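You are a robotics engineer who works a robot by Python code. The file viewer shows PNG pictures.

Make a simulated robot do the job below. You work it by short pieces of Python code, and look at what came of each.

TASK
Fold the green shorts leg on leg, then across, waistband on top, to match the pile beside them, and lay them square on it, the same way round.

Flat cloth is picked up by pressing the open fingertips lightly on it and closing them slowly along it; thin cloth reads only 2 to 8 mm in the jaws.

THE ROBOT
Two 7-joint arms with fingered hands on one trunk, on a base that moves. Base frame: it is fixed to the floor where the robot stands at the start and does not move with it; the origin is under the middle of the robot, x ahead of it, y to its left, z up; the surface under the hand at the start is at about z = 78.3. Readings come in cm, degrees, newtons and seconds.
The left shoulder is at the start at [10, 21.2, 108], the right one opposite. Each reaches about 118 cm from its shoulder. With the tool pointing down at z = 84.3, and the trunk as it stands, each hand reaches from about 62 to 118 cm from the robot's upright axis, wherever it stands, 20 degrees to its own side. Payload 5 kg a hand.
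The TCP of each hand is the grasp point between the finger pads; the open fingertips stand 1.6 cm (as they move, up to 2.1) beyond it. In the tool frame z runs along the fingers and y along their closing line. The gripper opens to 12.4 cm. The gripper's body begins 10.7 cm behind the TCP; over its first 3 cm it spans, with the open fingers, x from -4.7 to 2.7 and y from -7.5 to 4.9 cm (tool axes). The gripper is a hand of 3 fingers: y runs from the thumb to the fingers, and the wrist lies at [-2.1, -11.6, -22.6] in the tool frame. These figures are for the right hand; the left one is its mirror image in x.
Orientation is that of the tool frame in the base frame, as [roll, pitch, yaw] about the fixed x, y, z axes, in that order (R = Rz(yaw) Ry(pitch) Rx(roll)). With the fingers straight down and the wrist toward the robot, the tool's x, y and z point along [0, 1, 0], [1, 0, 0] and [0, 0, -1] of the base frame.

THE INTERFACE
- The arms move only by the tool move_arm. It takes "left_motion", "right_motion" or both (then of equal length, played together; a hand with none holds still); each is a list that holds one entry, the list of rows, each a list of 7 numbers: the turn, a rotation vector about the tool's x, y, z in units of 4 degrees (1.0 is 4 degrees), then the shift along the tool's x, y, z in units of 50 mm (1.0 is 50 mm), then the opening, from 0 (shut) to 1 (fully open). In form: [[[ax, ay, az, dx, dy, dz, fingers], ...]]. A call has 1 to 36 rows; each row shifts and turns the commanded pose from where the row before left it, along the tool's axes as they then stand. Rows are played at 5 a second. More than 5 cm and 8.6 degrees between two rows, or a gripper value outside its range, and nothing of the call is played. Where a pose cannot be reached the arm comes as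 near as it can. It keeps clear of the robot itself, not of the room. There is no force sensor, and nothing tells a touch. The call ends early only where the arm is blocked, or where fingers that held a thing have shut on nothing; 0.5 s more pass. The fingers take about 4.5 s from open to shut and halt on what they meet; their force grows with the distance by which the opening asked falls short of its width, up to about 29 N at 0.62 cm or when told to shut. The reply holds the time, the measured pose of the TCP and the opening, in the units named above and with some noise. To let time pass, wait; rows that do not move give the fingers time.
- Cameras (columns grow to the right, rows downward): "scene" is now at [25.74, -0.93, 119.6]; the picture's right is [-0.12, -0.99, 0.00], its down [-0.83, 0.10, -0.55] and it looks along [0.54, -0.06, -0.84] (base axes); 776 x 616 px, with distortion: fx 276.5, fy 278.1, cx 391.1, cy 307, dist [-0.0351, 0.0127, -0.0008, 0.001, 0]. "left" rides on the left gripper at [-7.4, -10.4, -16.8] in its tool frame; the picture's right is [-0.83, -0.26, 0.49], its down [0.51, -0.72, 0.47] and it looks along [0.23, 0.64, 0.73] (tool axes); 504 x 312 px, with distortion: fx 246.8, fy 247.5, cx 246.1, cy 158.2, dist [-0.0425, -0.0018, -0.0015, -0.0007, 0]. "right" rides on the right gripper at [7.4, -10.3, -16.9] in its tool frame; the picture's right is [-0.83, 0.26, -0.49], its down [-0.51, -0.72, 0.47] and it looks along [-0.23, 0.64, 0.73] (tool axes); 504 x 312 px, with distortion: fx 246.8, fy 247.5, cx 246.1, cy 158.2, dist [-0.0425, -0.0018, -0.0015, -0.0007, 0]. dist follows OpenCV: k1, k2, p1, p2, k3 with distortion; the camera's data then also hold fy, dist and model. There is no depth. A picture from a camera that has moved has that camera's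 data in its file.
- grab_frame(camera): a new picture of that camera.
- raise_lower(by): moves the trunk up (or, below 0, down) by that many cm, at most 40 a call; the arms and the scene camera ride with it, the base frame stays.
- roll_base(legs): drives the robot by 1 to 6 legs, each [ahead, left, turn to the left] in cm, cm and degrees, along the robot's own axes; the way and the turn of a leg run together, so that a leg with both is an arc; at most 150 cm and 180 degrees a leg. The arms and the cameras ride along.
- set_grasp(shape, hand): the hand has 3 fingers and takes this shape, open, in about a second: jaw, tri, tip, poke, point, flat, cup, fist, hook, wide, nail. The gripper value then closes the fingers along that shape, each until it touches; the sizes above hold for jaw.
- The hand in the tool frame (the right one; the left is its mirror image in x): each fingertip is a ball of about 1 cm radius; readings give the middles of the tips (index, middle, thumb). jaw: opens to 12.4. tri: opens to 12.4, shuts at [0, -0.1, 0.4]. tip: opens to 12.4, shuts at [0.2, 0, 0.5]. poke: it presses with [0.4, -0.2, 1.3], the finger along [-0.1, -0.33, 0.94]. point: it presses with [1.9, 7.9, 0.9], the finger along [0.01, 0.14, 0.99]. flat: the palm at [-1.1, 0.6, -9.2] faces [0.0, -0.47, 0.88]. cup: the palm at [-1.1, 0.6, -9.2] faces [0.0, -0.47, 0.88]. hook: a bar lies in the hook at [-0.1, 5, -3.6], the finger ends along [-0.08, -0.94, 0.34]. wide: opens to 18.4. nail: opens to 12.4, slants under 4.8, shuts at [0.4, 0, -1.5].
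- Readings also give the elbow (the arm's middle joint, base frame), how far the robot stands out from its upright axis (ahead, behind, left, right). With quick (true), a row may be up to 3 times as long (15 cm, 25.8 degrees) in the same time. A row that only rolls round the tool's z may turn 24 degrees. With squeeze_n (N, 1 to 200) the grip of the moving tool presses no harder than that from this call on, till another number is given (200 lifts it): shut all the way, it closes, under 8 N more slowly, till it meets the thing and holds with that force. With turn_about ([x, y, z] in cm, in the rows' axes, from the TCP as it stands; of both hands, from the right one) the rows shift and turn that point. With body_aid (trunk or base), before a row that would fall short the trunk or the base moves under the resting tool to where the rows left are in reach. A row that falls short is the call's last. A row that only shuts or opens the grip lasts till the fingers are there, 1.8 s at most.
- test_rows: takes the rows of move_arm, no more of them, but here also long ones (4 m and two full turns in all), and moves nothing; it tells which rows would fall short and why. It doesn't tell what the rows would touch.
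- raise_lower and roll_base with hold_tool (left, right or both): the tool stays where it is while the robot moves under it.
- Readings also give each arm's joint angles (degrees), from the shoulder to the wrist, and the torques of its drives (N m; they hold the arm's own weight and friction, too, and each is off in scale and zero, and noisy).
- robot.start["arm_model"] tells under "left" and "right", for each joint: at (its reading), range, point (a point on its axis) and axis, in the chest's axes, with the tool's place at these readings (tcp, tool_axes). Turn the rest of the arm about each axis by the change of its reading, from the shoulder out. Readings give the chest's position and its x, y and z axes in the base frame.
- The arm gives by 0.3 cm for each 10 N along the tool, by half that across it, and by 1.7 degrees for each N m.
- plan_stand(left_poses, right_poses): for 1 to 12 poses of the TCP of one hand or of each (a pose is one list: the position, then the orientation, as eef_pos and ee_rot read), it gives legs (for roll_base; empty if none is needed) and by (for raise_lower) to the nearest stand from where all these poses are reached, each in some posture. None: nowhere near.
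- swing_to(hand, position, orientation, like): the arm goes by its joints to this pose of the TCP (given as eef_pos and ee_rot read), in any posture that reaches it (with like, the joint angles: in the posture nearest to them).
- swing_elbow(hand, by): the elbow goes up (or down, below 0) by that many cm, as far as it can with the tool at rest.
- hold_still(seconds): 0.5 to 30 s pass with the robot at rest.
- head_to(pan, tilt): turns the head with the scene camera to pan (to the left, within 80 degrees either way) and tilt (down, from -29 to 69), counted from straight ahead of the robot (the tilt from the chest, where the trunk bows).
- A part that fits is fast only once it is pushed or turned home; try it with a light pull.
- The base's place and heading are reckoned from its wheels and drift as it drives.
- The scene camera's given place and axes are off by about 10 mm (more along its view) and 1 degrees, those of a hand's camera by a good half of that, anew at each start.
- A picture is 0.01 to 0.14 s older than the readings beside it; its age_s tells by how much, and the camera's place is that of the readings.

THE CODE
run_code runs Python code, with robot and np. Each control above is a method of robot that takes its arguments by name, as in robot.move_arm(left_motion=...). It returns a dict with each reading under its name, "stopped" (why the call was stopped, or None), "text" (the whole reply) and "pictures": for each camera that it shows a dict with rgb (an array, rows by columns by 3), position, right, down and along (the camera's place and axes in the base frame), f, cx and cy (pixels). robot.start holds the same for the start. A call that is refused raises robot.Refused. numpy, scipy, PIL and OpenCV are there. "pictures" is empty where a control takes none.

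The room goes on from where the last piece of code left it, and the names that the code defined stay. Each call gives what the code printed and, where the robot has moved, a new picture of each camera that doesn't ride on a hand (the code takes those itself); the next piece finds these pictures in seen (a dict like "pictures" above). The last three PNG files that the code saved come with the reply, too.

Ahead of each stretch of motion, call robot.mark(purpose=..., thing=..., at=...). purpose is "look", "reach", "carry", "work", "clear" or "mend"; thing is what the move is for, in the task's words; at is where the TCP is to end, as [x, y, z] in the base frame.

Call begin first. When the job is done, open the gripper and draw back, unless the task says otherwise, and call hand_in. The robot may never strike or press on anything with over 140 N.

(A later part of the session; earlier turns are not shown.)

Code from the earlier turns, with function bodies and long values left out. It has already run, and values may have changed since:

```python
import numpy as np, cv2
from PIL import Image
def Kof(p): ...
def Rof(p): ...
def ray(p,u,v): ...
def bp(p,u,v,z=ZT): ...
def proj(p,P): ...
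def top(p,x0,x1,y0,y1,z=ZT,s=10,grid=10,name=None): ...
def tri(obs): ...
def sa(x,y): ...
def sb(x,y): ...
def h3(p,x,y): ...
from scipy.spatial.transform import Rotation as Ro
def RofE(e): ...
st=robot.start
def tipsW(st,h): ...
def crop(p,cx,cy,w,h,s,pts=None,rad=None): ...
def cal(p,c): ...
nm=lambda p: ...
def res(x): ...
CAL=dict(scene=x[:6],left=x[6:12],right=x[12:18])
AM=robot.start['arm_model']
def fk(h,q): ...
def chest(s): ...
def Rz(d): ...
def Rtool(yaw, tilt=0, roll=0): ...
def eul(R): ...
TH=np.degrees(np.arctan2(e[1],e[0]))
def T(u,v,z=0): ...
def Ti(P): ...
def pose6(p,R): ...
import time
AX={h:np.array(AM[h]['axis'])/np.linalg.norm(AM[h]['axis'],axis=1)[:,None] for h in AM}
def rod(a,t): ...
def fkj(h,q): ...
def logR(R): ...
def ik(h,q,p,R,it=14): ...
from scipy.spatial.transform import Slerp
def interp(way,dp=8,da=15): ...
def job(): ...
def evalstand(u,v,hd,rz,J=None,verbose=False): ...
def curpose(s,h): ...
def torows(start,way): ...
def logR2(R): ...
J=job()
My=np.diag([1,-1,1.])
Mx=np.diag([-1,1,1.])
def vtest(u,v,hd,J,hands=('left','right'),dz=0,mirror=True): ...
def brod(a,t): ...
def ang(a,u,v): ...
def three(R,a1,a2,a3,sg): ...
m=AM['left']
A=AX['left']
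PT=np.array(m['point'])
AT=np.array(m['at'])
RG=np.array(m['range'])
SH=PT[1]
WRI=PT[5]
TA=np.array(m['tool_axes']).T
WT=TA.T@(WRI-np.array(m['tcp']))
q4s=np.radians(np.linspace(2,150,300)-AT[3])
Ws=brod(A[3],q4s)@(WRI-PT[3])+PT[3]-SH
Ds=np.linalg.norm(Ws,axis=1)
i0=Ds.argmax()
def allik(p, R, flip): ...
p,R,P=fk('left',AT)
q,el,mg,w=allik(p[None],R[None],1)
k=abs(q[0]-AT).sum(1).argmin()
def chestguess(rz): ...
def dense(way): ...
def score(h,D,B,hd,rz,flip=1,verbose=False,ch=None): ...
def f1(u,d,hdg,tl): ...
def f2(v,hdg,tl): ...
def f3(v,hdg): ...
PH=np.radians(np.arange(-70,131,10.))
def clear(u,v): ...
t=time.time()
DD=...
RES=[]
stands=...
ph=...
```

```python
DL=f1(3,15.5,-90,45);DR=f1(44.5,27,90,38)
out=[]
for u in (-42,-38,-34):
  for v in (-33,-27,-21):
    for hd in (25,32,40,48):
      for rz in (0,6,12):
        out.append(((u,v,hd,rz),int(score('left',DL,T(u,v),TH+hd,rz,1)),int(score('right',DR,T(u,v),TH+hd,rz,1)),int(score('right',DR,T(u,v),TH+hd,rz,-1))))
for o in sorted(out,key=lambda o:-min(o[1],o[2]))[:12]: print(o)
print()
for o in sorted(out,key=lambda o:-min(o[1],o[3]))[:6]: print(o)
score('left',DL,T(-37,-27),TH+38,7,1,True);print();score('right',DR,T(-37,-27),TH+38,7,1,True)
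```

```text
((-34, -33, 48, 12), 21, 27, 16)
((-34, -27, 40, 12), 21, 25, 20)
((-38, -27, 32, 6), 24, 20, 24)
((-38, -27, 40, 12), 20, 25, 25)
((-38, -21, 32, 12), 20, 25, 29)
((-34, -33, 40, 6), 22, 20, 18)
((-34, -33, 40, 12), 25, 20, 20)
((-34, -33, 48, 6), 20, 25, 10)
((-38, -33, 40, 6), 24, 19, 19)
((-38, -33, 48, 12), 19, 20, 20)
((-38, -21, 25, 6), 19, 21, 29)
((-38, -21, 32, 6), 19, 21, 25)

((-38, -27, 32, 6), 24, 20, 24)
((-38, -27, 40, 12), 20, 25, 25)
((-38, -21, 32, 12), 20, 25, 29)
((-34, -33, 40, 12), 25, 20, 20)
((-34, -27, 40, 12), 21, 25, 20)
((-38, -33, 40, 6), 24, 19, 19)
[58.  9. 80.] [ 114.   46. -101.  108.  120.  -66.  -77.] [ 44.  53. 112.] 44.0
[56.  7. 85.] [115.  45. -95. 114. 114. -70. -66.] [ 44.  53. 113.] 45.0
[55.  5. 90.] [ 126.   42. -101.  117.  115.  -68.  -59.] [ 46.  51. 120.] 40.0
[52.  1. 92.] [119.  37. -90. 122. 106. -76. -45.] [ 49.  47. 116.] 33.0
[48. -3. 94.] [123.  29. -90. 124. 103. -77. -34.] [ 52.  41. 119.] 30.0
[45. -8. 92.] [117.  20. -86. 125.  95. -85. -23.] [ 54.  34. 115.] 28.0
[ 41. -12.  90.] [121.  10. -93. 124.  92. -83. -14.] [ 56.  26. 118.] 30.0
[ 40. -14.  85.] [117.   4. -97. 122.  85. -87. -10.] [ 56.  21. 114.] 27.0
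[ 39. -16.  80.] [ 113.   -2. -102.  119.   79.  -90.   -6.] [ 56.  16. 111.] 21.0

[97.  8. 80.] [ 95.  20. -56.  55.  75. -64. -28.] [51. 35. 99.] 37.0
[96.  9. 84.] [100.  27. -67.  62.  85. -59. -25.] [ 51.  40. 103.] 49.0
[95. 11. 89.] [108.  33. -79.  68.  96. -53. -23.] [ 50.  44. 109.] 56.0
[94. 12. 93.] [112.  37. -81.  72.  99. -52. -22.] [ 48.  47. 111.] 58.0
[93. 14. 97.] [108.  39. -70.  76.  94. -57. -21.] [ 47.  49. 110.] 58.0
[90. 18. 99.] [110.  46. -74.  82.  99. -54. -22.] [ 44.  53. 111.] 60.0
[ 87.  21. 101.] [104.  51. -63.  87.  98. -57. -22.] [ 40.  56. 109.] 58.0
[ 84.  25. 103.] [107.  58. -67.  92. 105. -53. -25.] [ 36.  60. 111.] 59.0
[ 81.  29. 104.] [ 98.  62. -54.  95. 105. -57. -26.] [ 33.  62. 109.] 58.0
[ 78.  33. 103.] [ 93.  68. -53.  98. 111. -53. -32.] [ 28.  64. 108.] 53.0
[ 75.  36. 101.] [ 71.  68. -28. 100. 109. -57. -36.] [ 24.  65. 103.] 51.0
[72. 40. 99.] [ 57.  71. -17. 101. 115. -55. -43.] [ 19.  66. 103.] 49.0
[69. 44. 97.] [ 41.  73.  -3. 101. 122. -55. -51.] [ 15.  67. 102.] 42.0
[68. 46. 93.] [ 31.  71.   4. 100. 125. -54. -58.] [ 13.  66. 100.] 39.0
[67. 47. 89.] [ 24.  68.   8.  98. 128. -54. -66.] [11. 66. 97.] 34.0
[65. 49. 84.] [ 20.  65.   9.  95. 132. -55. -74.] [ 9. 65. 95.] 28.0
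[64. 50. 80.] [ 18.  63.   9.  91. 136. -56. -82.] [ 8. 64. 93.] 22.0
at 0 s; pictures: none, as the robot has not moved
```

```python
robot.mark(purpose='reach',thing='green shorts',at=[float(a) for a in T(3,18,90)])
r=robot.roll_base(legs=[[7,-0.5,10]]);print(r['text'])
r=robot.raise_lower(by=11);print(r['text']);S=r
```

```text
time_s: 1.5
left_eef_pos: [75.93, 45.3, 106.85]
left_ee_rot: [179.6, 0.0, 99.6]
left_grip_width: 12.36
left_shape: jaw
left_fingertips: [[-0.93, 7.07, 0.38], [1.59, 7.14, 0.49], [-0.08, -7.22, 0.31]]
left_joint angles: [97.9, 40.4, -16.9, 108.7, 49.3, -115.3, 27.3]
left_joint torques: [37.45, 8.61, 11.06, 2.82, -0.57, 1.1, 0.28]
left_elbow: [41.79, 58.19, 93.2]
right_eef_pos: [74.83, -15.59, 101.53]
right_ee_rot: [180.0, -0.2, 99.3]
right_grip_width: 12.38
right_shape: jaw
right_fingertips: [[0.8, 7.09, 0.42], [-1.66, 7.18, 0.44], [-0.09, -7.18, 0.25]]
right_joint angles: [99.1, 58.2, -32.5, 129.1, -114.5, 105.3, -128.0]
right_joint torques: [22.41, 11.95, 7.35, -1.78, -0.88, -0.97, -0.25]
right_elbow: [51.98, -53.8, 98.3]
trunk travel left (down, up): [-26.8, 29.5]
robot x, y, heading: [6.96, 0.01, 9.8]
stands out: [86.0, 30.0, 61.0, 70.0]
chest position: [15.31, 1.6, 109.17]
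chest axes: [[0.7918, 0.1367, -0.5952], [-0.1705, 0.9854, -0.0005], [0.5865, 0.1018, 0.8036]]
head pan, tilt: [-6.8, 57.0]
time_s: 3.4
left_eef_pos: [75.93, 45.22, 117.74]
left_ee_rot: [179.8, 0.0, 99.6]
left_grip_width: 12.36
left_shape: jaw
left_fingertips: [[-0.93, 7.07, 0.38], [1.59, 7.14, 0.49], [-0.08, -7.22, 0.31]]
left_joint angles: [93.6, 38.5, -17.1, 105.6, 47.3, -115.1, 25.3]
left_joint torques: [38.89, 8.19, 11.1, 2.94, -0.62, 1.15, 0.28]
left_elbow: [41.4, 56.91, 103.99]
right_eef_pos: [74.79, -15.71, 112.5]
right_ee_rot: [-179.8, -0.1, 99.3]
right_grip_width: 12.38
right_shape: jaw
right_fingertips: [[0.8, 7.09, 0.42], [-1.66, 7.18, 0.44], [-0.09, -7.18, 0.25]]
right_joint angles: [99.5, 59.9, -39.8, 126.3, -113.2, 101.6, -127.7]
right_joint torques: [23.4, 8.88, 8.08, -1.22, -0.82, -1.01, -0.15]
right_elbow: [50.3, -54.7, 111.51]
trunk travel left (down, up): [-37.8, 18.5]
robot x, y, heading: [6.99, 0.0, 9.8]
stands out: [86.0, 28.0, 60.0, 71.0]
chest position: [13.37, 1.19, 119.49]
chest axes: [[0.8445, 0.1461, -0.5153], [-0.1705, 0.9854, 0.0], [0.5078, 0.0878, 0.857]]
head pan, tilt: [-6.8, 57.0]
at 3 s; pictures: scene
```

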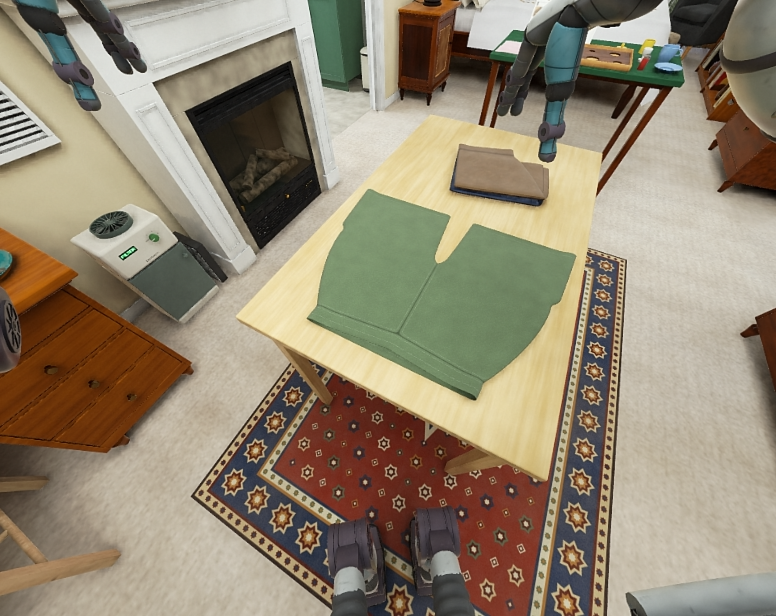

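```python
def grab(c): return cal(robot.grab_frame(camera=c)['pictures'][c],CAL[c])
def topT(p,u0,u1,v0,v1,z=78.8,s=12,grid=10,name=None,Tf=None):
    Tf=Tf or T
    o=Tf(0,0,0);eu=Tf(1,0,0)-o;ev=Tf(0,1,0)-o;Rm=np.stack([eu,ev,[0,0,1.]],1)
    q=dict(p);q['position']=Rm.T@(p['position']-o)
    for k in ('right','down','along'): q[k]=Rm.T@p[k]
    return top(q,u0,u1,v0,v1,z=z,s=s,grid=grid,name=name)
S1=grab('scene');print(S1['position'],S1['along'])
topT(S1,-10,95,-40,40,name='a.png',s=13,grid=5)
def rows_from(start,way):  return torows(start,way)
def test(h,way,s=None):
    s=s or S
    r=robot.test_rows(**{h+'_motion':[torows(curpose(s,h),way)]});print(h,r['text'].split('\n')[0])
def arc(u,d,hdg,tl,n=7):
    s=1 if hdg==90 else -1
    return [(T(u,d*np.cos(a),80+d*.9*np.sin(a)),Rtool(TH+hdg,s*tl*a/np.pi),0.) for a in np.linspace(0,np.pi,n)]
wl=[(T(3,17,86),Rtool(TH-90),.4)]+arc(3,15.5,-90,45);wr=[(T(44.5,28,86),Rtool(TH+90),.4)]+arc(44.5,27,90,38)
r=robot.test_rows(left_motion=[torows(curpose(S,'left'),wl)],right_motion=[torows(curpose(S,'right'),wr)]);print(r['text'])
```

```text
[ 28.87   2.74 132.13] [ 0.55  0.02 -0.84]
right hand would fall short: row 1, 2, 3, 4, 5, 6, 7, 8 (row 1: joint 7 at its end (1 is at the shoulder); short by 13.2 cm and 15.0 degrees; another posture of the arm reaches the last pose; with body_aid the robot looks for a place from which the rows are in reach)
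left fingertips at the last pose, as now bent (base frame): [[45.1, -13.6, 74.7], [47.4, -14.6, 74.6], [50.1, -5.0, 84.9]]
right fingertips at the last pose, as now bent (base frame): [[82.3, -32.0, 84.1], [84.6, -33.0, 84.1], [78.3, -42.7, 75.4]]
at 3 s; pictures: scene, a.png
```

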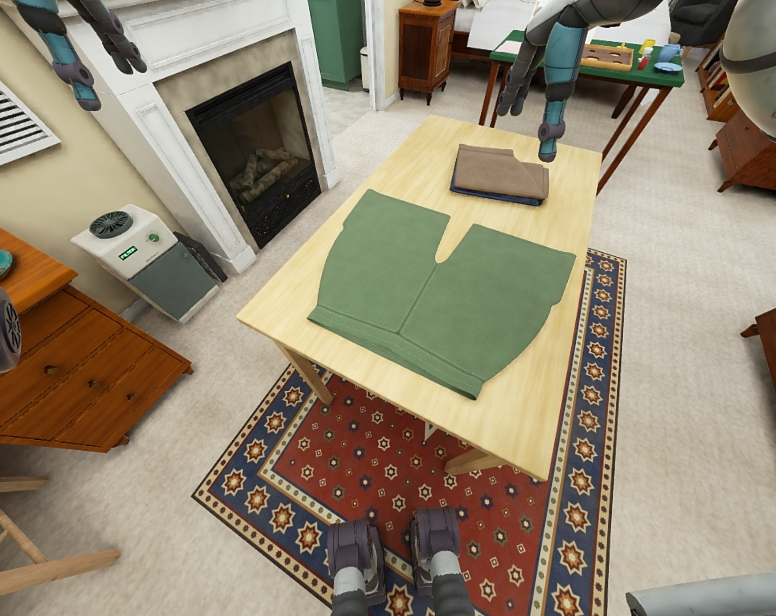

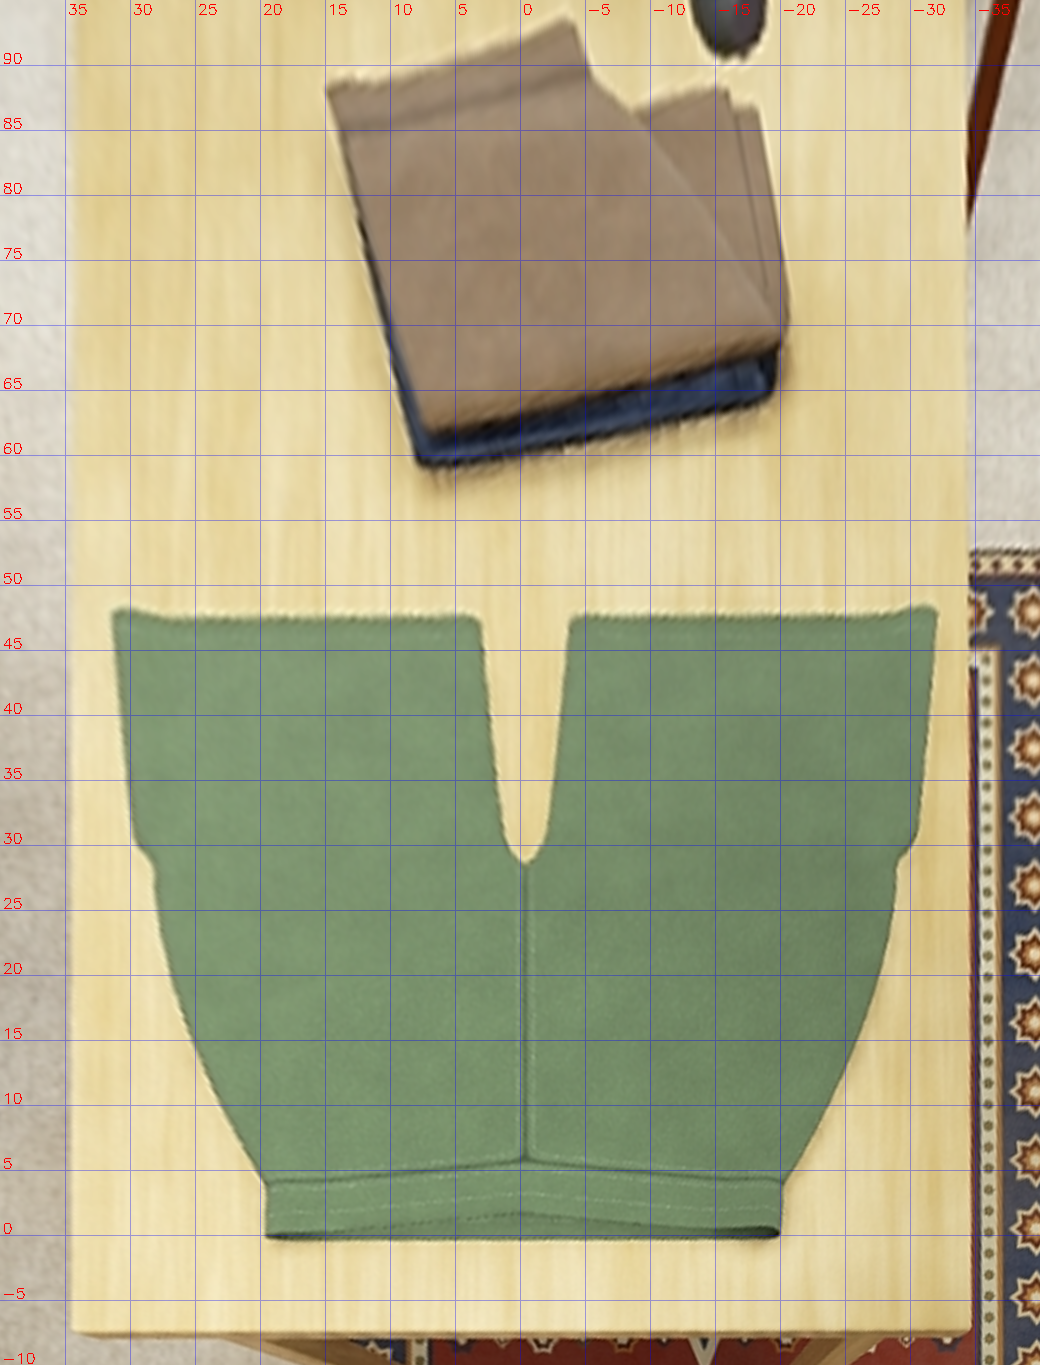

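```python
def chestrel(s):
    x,y,hd=s['robot x, y, heading'];B=np.array([x,y,0]);c,C=chest(s);return B,hd,(Rz(-hd)@(c-B),Rz(-hd)@C)
def bestq(h,P,R,s):
    B,hd,(c,C)=chestrel(s);p=(P-B)@Rz(hd);R=Rz(-hd)@R
    if h=='right': p=My@p;R=My@R@Mx
    q,el,mg,w=allik(((p-c)@C)[None],(C.T@R)[None],1);return q[0],el[0]@C.T+c,mg[0].min(-1)
P=T(44.3,28.5,90);R=Rtool(TH+90)
q,el,mg=bestq('right',P,R,S)
for a,b,c in zip(q,el,mg): print(a.round(0),b.round(0),c.round(0))
```

```text
[109. -29.  72.  55. -38. -86. -78.] [ 51.   1. 111.] -6.0
[104. -28.  61.  55. -30. -89. -74.] [ 51.   2. 108.] -5.0
[100. -25.  50.  55. -21. -91. -70.] [ 51.   3. 105.] -2.0
[ 97. -22.  39.  55. -12. -92. -65.] [ 51.   6. 103.] 1.0
[ 94. -18.  30.  55.  -3. -93. -61.] [ 51.   8. 101.] 5.0
[ 92. -14.  20.  55.   6. -92. -56.] [51. 11. 99.] 9.0
[ 91. -10.  11.  55.  15. -92. -51.] [51. 14. 98.] 13.0
[ 91.  -6.   2.  55.  24. -90. -47.] [51. 17. 98.] 17.0
[ 91.  -1.  -7.  55.  33. -88. -43.] [51. 20. 98.] 22.0
[ 92.   3. -16.  55.  41. -85. -39.] [52. 23. 98.] 26.0
[ 93.   7. -25.  55.  50. -81. -35.] [52. 26. 99.] 30.0
[ 96.  11. -35.  55.  58. -78. -32.] [ 52.  28. 101.] 34.0
[ 99.  14. -44.  55.  66. -73. -30.] [ 53.  31. 103.] 36.0
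[102.  17. -54.  55.  74. -69. -28.] [ 53.  33. 105.] 36.0
[106.  20. -64.  55.  83. -64. -27.] [ 53.  34. 108.] 36.0
[110.  21. -75.  55.  91. -60. -27.] [ 53.  35. 111.] 36.0
[115.  22. -86.  55. 101. -55. -28.] [ 54.  36. 114.] 36.0
[120.  22. -96.  55. 110. -50. -29.] [ 54.  36. 117.] 36.0
[ 124.   21. -107.   55.  121.  -46.  -32.] [ 54.  35. 120.] 36.0
[ 129.   19. -117.   55.  133.  -42.  -36.] [ 54.  34. 123.] 30.0
[ 133.   17. -128.   55.  146.  -39.  -42.] [ 54.  32. 126.] 18.0
at 3 s; pictures: none, as the robot has not moved
```

```python
def show(s,keys=('eef_pos','ee_rot','grip_width','joint angles','elbow')):
    print('t',s['time_s'],'stopped',s['stopped'])
    for h in ('left','right'):
        p=s[h+'_eef_pos'];print(h,'T',Ti(p)[:2],'z',p[2],{k:s[h+'_'+k] for k in keys})
fl=lambda a:[float(x) for x in a]
robot.mark(purpose='reach',thing='green shorts, outer hem corner of the left leg',at=fl(T(44.3,28.5,80.5)))
S=robot.swing_to(hand='right',position=fl(P),orientation=fl(eul(R)),like=[102,17,-54,55,74,-69,-28]);show(S)
wl=[(T(3,17,86),Rtool(TH-90),.4)]+arc(2.6,14.5,-90,50);wr=[(T(44.5,28,86),Rtool(TH+90),.4)]+arc(44.3,26.5,90,40)
r=robot.test_rows(left_motion=[torows(curpose(S,'left'),wl)],right_motion=[torows(curpose(S,'right'),wr)]);print(r['text'])
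R1=grab('right');Image.fromarray(R1['rgb']).resize((1512,936),Image.LANCZOS).save('a.png')
topT(R1,25,60,10,40,name='b.png',s=25,grid=5);
```

```text
t 10.6 stopped None
left T [ 4.95 46.17] z 117.94 {'eef_pos': [75.86, 45.24, 117.94], 'ee_rot': [179.7, 0.0, 99.6], 'grip_width': 12.36, 'joint angles': [93.9, 38.5, -17.1, 105.5, 47.3, -115.2, 25.3], 'elbow': [41.4, 56.91, 104.1]}
right T [44.33 28.45] z 90.01 {'eef_pos': [103.97, 12.45, 90.01], 'ee_rot': [-179.8, 0.2, 154.9], 'grip_width': 12.38, 'joint angles': [101.1, 16.7, -51.5, 54.7, 72.0, -70.4, -28.9], 'elbow': [64.5, -22.71, 104.61]}
every row is in reach
left fingertips at the last pose, as now bent (base frame): [[45.4, -12.1, 74.2], [47.7, -13.1, 74.1], [50.0, -4.3, 85.3]]
right fingertips at the last pose, as now bent (base frame): [[82.1, -31.6, 84.1], [84.4, -32.6, 84.0], [78.2, -42.0, 75.0]]
at 11 s; pictures: scene, a.png, b.png
```

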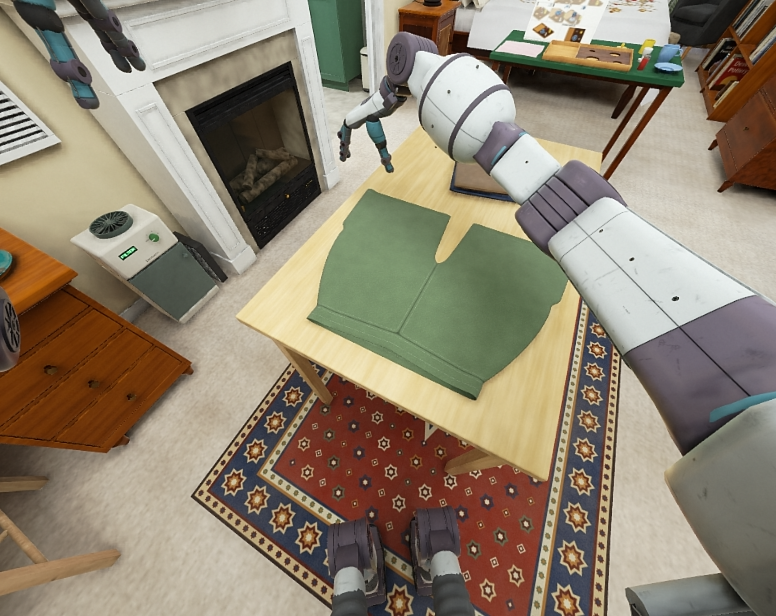

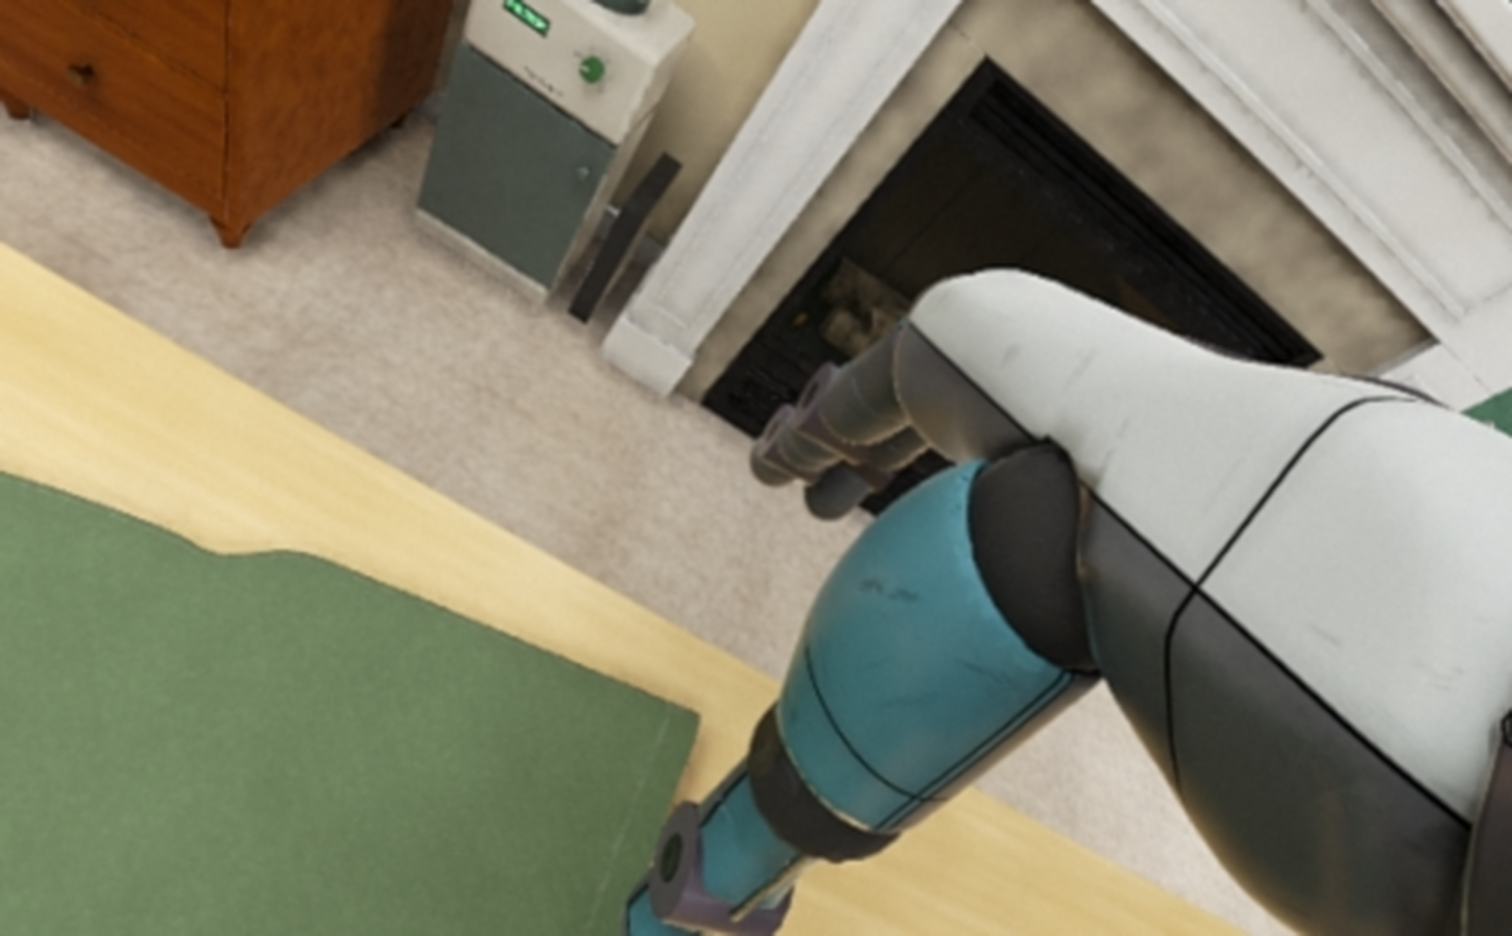

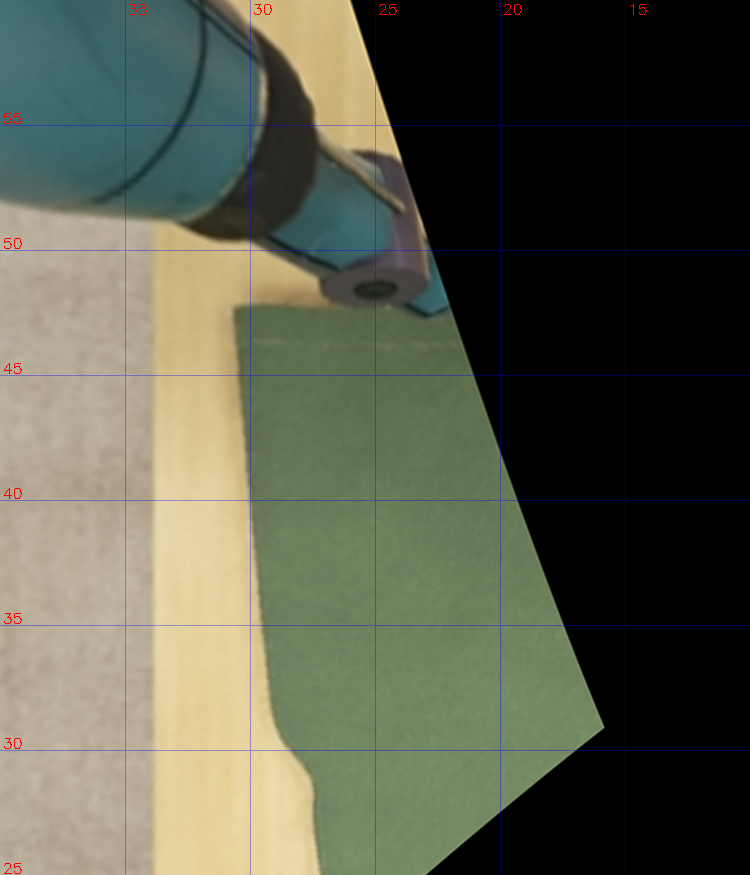

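```python
from scipy.interpolate import PchipInterpolator
CMD={h:curpose(S,h)+(1.0,) for h in ('left','right')}
def ease(s,a=.25):
    # trapezoid speed profile
    v=1/(1-a)
    return np.where(s<a,.5*v*s*s/a,np.where(s>1-a,1-.5*v*(1-s)**2/a,v*(s-a/2)))
def path(h,way,n,ts=None,ez=True):
    W=[CMD[h]]+list(way);ts=np.array(ts if ts is not None else np.linspace(0,1,len(W)))
    s=np.arange(1,n+1)/n;s=np.clip(ease(s) if ez else s,0,1)
    P=PchipInterpolator(ts,np.array([w[0] for w in W]))(s);G=np.interp(s,ts,[w[2] for w in W])
    Rs=Slerp(ts,Ro.from_matrix(np.array([w[1] for w in W])))(s).as_matrix()
    return [(P[i],Rs[i],float(np.clip(G[i],0,1))) for i in range(n)]
def play(paths,dry=False,**kw):
    global S
    mo={}
    for h,W in paths.items():
        rows=torows(CMD[h][:2],W);a=np.array(rows)
        mo[h+'_motion']=[rows]
        if dry: print(h,len(rows),'max step cm %.2f deg %.2f'%(np.linalg.norm(a[:,3:6],axis=1).max()*5,np.linalg.norm(a[:,:3],axis=1).max()*4))
    if dry: print(robot.test_rows(**mo)['text'].split('\n')[0]);return
    S=robot.move_arm(**mo,**kw)
    for h,W in paths.items(): CMD[h]=W[-1]
    rep();return S
def rep():
    print('t',S['time_s'],'stopped',S['stopped'])
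    for h in ('left','right'):
        p,R=curpose(S,h)
        print(h,'T',Ti(p)[:2],'z',p[2],'err',p-CMD[h][0],np.degrees(logR2(R@CMD[h][1].T)),'w',S[h+'_grip_width'],'tips',S[h+'_fingertips'],'\n    q',S[h+'_joint angles'],'tq',S[h+'_joint torques'],'el',S[h+'_elbow'])
G0=4.2/12.4
RL=Rtool(TH-90);RR=Rtool(TH+90)
pl=path('left',[(T(2.6,17.8,90),RL,G0),(T(2.6,17.3,83),RL,G0)],24,ts=[0,.82,1])
pr=path('right',[(T(44.5,28.3,85),RR,G0),(T(44.5,28.2,83),RR,G0)],24,ts=[0,.82,1])
play(dict(left=pl,right=pr),dry=True)
robot.mark(purpose='reach',thing='green shorts, outer edge at waistband and hem',at=fl(T(2.6,17.3,80.5)))
play(dict(left=pl,right=pr))
L2=grab('left');R2=grab('right')
Image.fromarray(np.vstack([L2['rgb'],R2['rgb']])).resize((1008,1248),Image.LANCZOS).save('a.png')
a=topT(L2,-8,17,5,30,s=25,grid=5);b=topT(R2,30,55,15,40,s=25,grid=5);Image.fromarray(np.hstack([a,b])).save('b.png')
```

```text
left 24 max step cm 3.30 deg 8.45
right 24 max step cm 0.51 deg 0.02
every row is in reach
t 15.6 stopped None
left T [ 2.65 17.36] z 82.89 err [ 0.07  0.04 -0.11] [ 0.05 -0.13 -0.04] w 4.15 tips [[-0.76, 3.07, 0.51], [1.52, 3.15, 0.45], [0.06, -3.18, 0.41]] 
    q [73.1, 38.2, -43.1, 109.8, 94.2, -98.2, -65.5] tq [32.76, 8.73, 14.32, 6.9, 0.97, 0.43, 0.25] el [34.39, 54.41, 91.19]
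right T [44.52 28.28] z 82.99 err [ 0.05  0.06 -0.01] [ 0.22  0.01 -0.04] w 4.15 tips [[0.75, 3.13, 0.5], [-1.52, 3.07, 0.38], [0.0, -3.06, 0.37]] 
    q [97.3, 16.2, -52.2, 52.2, 72.2, -65.6, -32.3] tq [39.35, -0.3, 7.01, 13.49, 1.39, 1.43, -0.03] el [63.51, -22.39, 101.59]
at 16 s; pictures: scene, a.png, b.png
```

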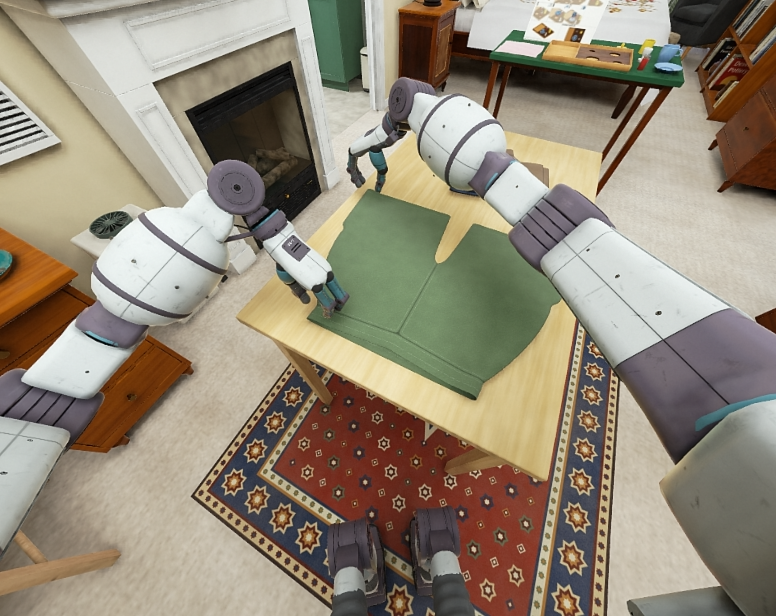

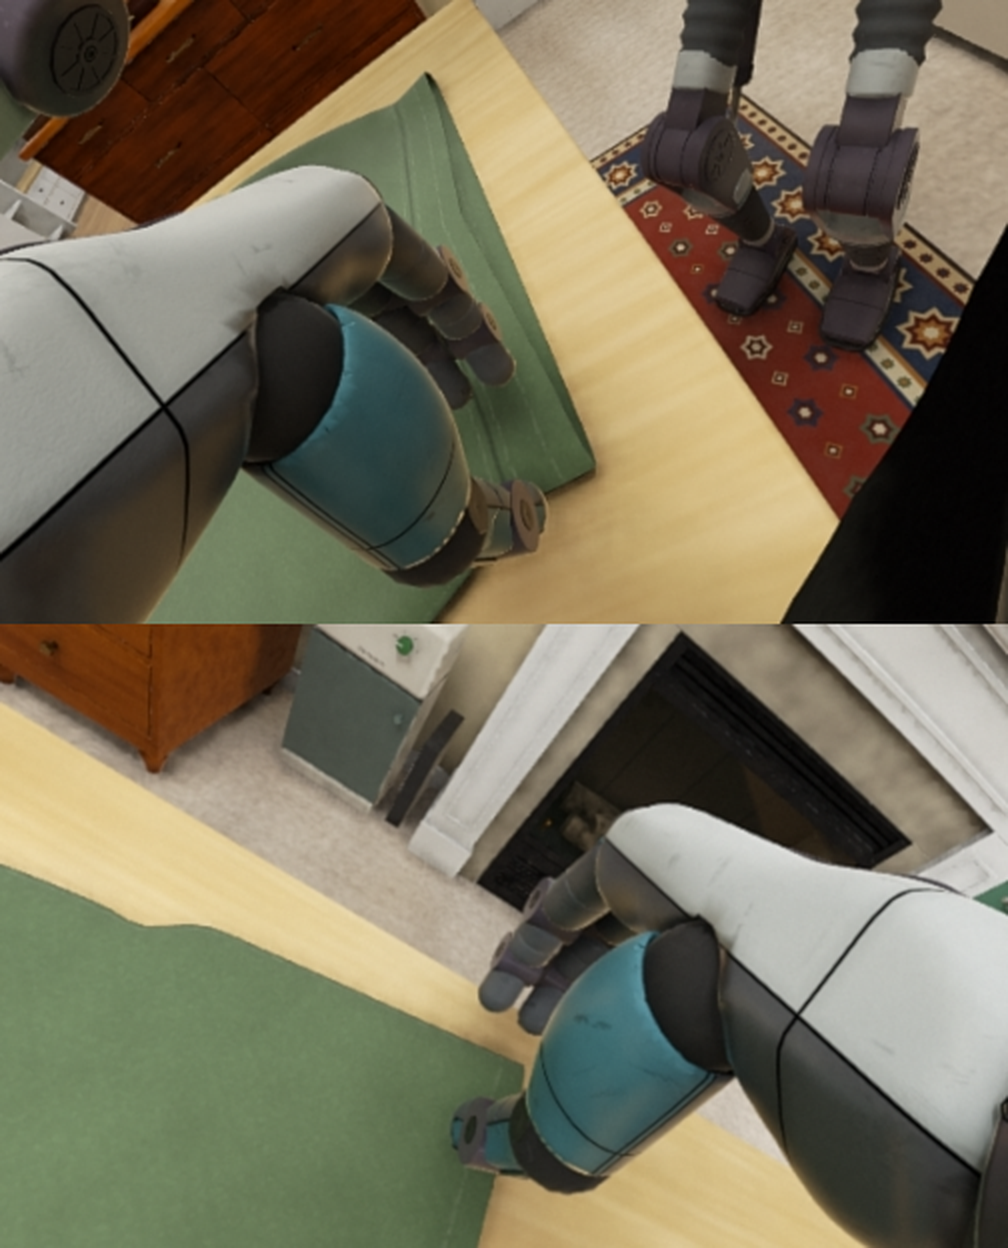

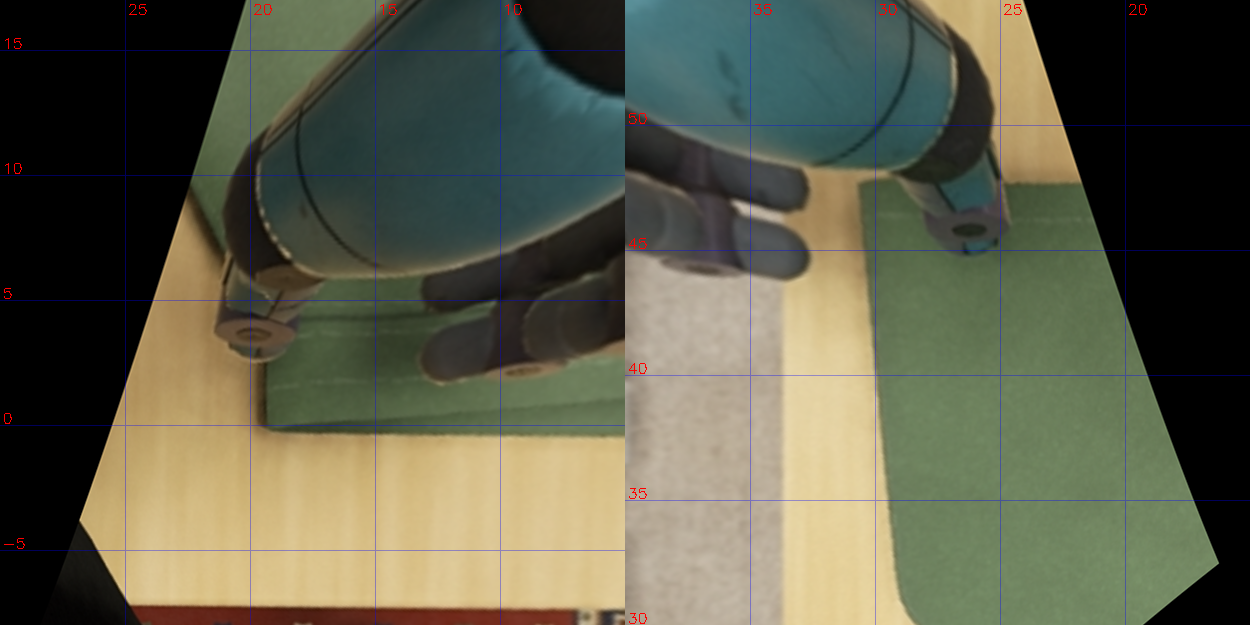

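```python
def lin(h,P,n,R=None,g=None,ez=True):
    return path(h,[(P,CMD[h][1] if R is None else R,CMD[h][2] if g is None else g)],n,ez=ez)
play(dict(left=lin('left',T(2.5,17.2,80.2),5),right=lin('right',T(44.5,28.15,80.1),5)))
def hands(name='a.png',s=2):
    global Lh,Rh
    Lh=grab('left');Rh=grab('right')
    Image.fromarray(np.vstack([Lh['rgb'],Rh['rgb']])).resize((504*s,624*s),Image.LANCZOS).save(name)
hands()
```

```text
t 17.1 stopped None
left T [ 2.56 17.21] z 80.49 err [ 0.06 -0.02  0.29] [-0.36 -0.05 -0.04] w 4.18 tips [[-0.82, 2.96, 0.48], [1.49, 2.98, 0.39], [0.06, -3.18, 0.41]] 
    q [71.3, 38.3, -43.7, 108.9, 92.9, -96.8, -67.5] tq [27.26, 8.75, 11.12, 4.77, -0.18, 0.14, 0.15] el [33.6, 54.32, 90.29]
right T [44.46 28.18] z 80.1 err [-0.03  0.04  0.  ] [ 0.18 -0.09 -0.04] w 4.15 tips [[0.75, 3.13, 0.5], [-1.52, 3.07, 0.38], [0.0, -3.06, 0.37]] 
    q [95.7, 15.6, -52.0, 50.7, 71.9, -63.8, -34.0] tq [39.02, -0.01, 6.25, 14.35, 1.42, 1.43, -0.11] el [63.02, -22.0, 100.4]
at 17 s; pictures: scene, a.png
```

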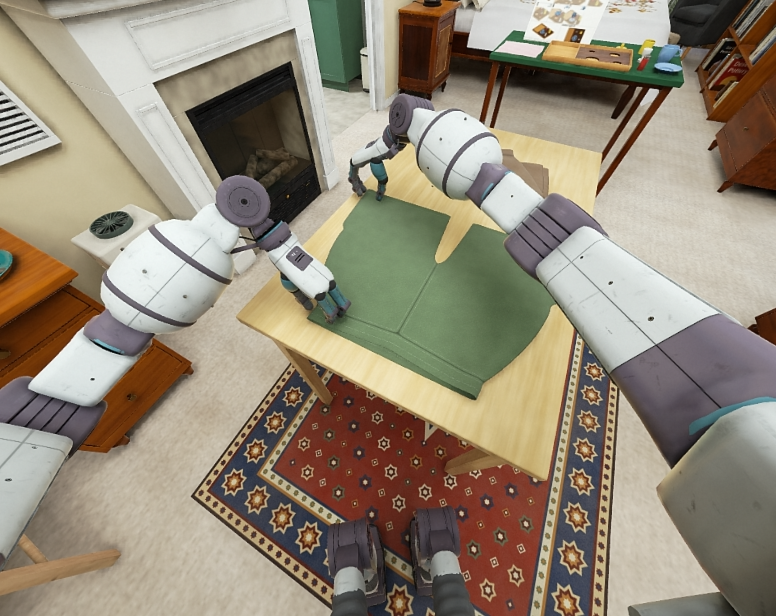

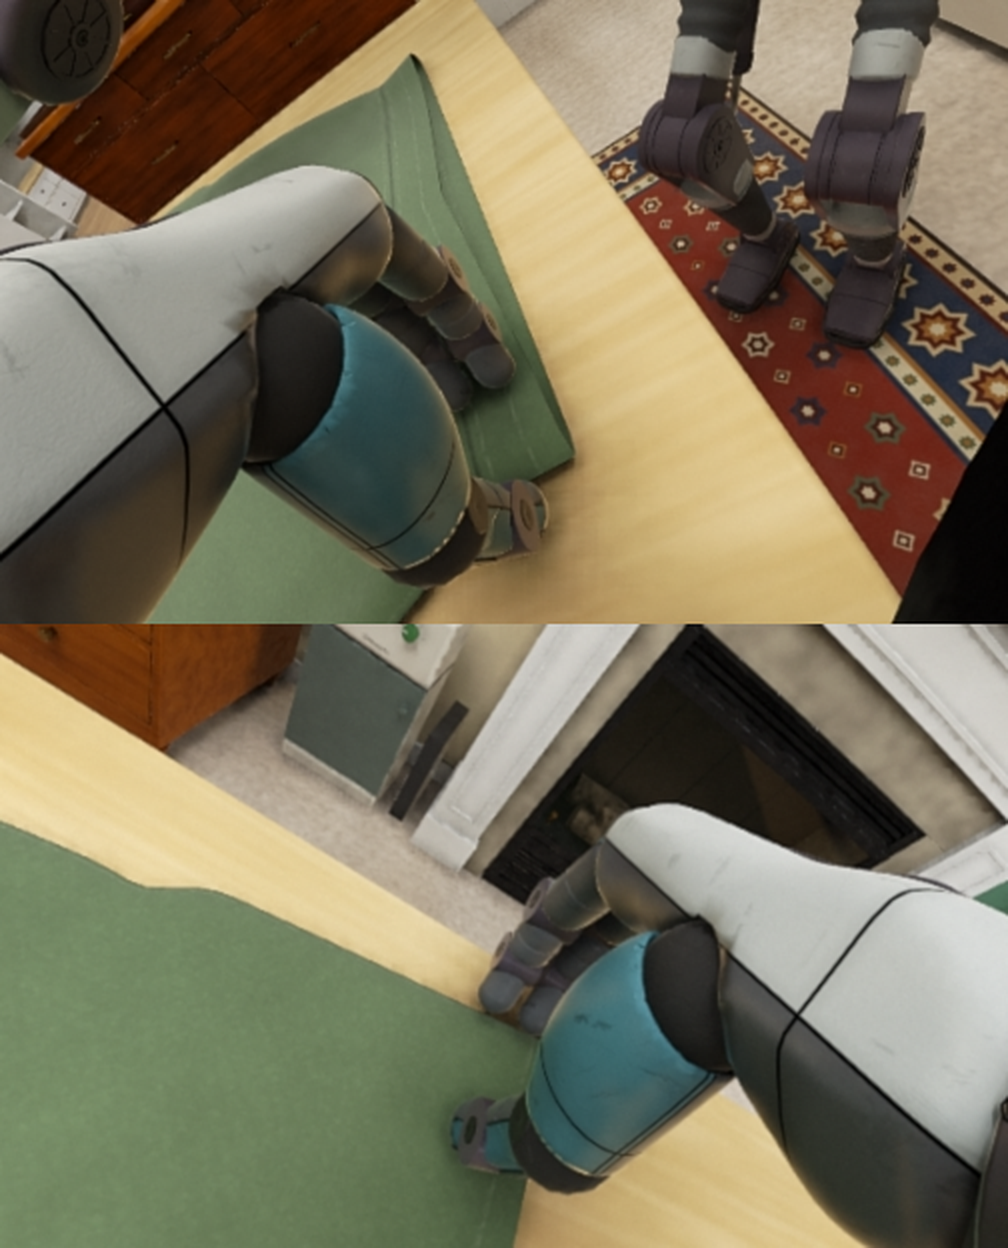

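```python
RL=Rtool(TH-90,4);RR=Rtool(TH+90,-2.5)
play(dict(left=lin('left',T(2.5,17.2,80.15),2,RL),right=lin('right',T(44.5,28.15,79.7),2,RR)))
hands()
```

```text
t 18.5 stopped None
left T [ 2.63 17.38] z 80.61 err [0.19 0.1  0.46] [ 0.55 -0.48  0.16] w 4.15 tips [[-0.94, 3.06, 0.51], [1.67, 3.12, 0.44], [-0.05, -3.23, 0.37]] 
    q [70.7, 38.2, -42.5, 107.4, 95.3, -96.6, -68.8] tq [26.34, 8.18, 9.15, 5.17, 0.08, 0.3, 0.17] el [33.3, 54.19, 90.12]
right T [44.45 28.19] z 79.73 err [-0.03  0.06  0.03] [0.22 0.23 0.06] w 4.15 tips [[0.75, 3.13, 0.5], [-1.52, 3.07, 0.38], [0.0, -3.06, 0.37]] 
    q [96.9, 14.3, -53.0, 48.0, 71.3, -65.4, -34.1] tq [40.09, -1.67, 6.69, 13.1, 1.55, 1.29, -0.1] el [63.41, -20.8, 101.19]
at 19 s; pictures: scene, a.png
```

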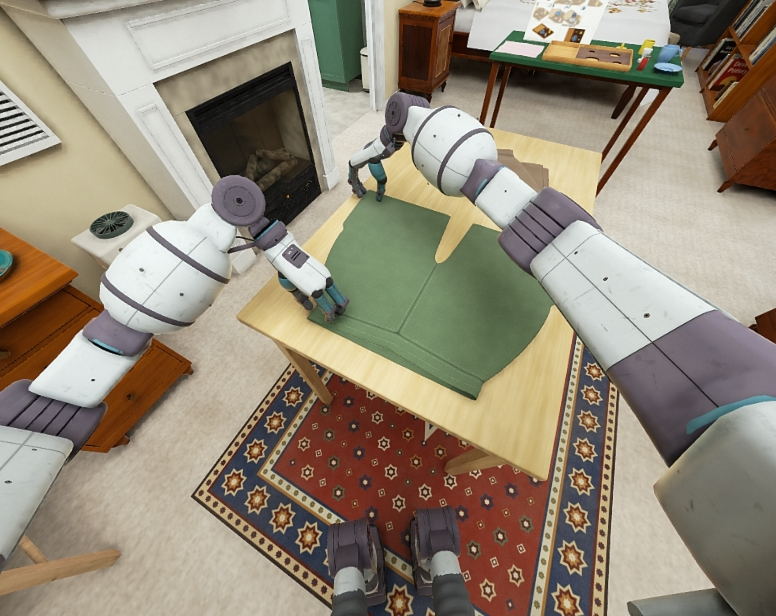

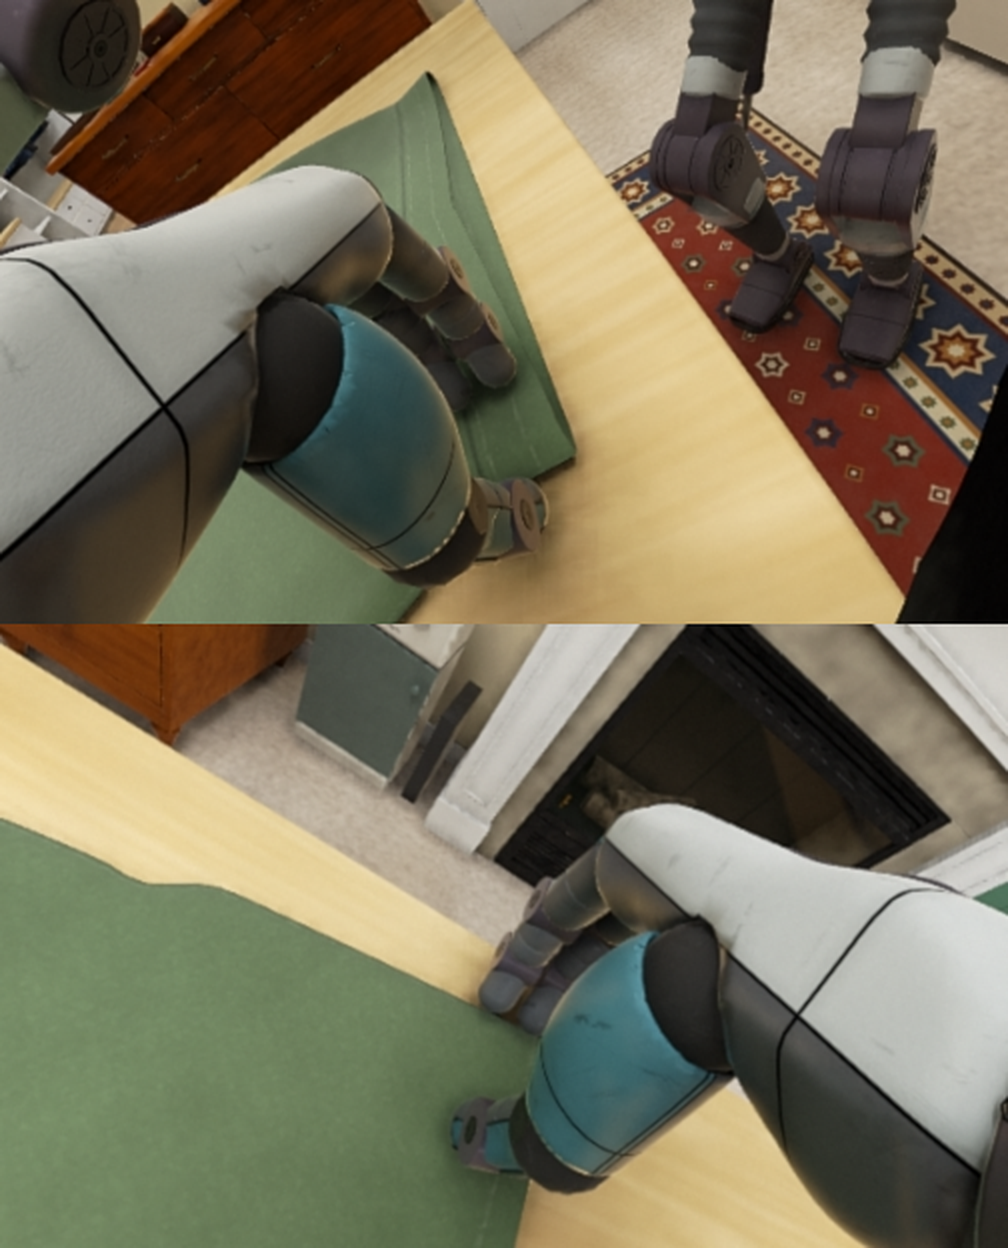

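```python
RL=Rtool(TH-90,1.2);RR=Rtool(TH+90,-0.5)
play(dict(left=lin('left',T(2.5,17.2,80.35),2,RL),right=lin('right',T(44.5,28.15,79.35),2,RR)))
hands()
```

```text
t 19.4 stopped None
left T [ 2.59 17.21] z 80.53 err [ 0.08 -0.03  0.18] [-0.08 -0.18  0.26] w 4.13 tips [[-0.84, 2.99, 0.47], [1.65, 3.01, 0.5], [-0.01, -3.24, 0.42]] 
    q [71.0, 38.3, -43.3, 108.6, 93.5, -96.6, -67.7] tq [28.52, 8.15, 12.03, 4.92, 0.5, -0.22, 0.24] el [33.4, 54.3, 90.21]
right T [44.49 28.3 ] z 79.55 err [0.05 0.14 0.2 ] [-0.    0.   -0.04] w 4.2 tips [[0.75, 3.13, 0.5], [-1.52, 3.07, 0.38], [0.01, -3.24, 0.45]] 
    q [95.9, 15.0, -52.2, 49.3, 71.5, -64.0, -34.4] tq [36.82, -0.98, 4.96, 12.96, 1.01, 1.18, -0.05] el [63.1, -21.4, 100.51]
at 19 s; pictures: scene, a.png
```

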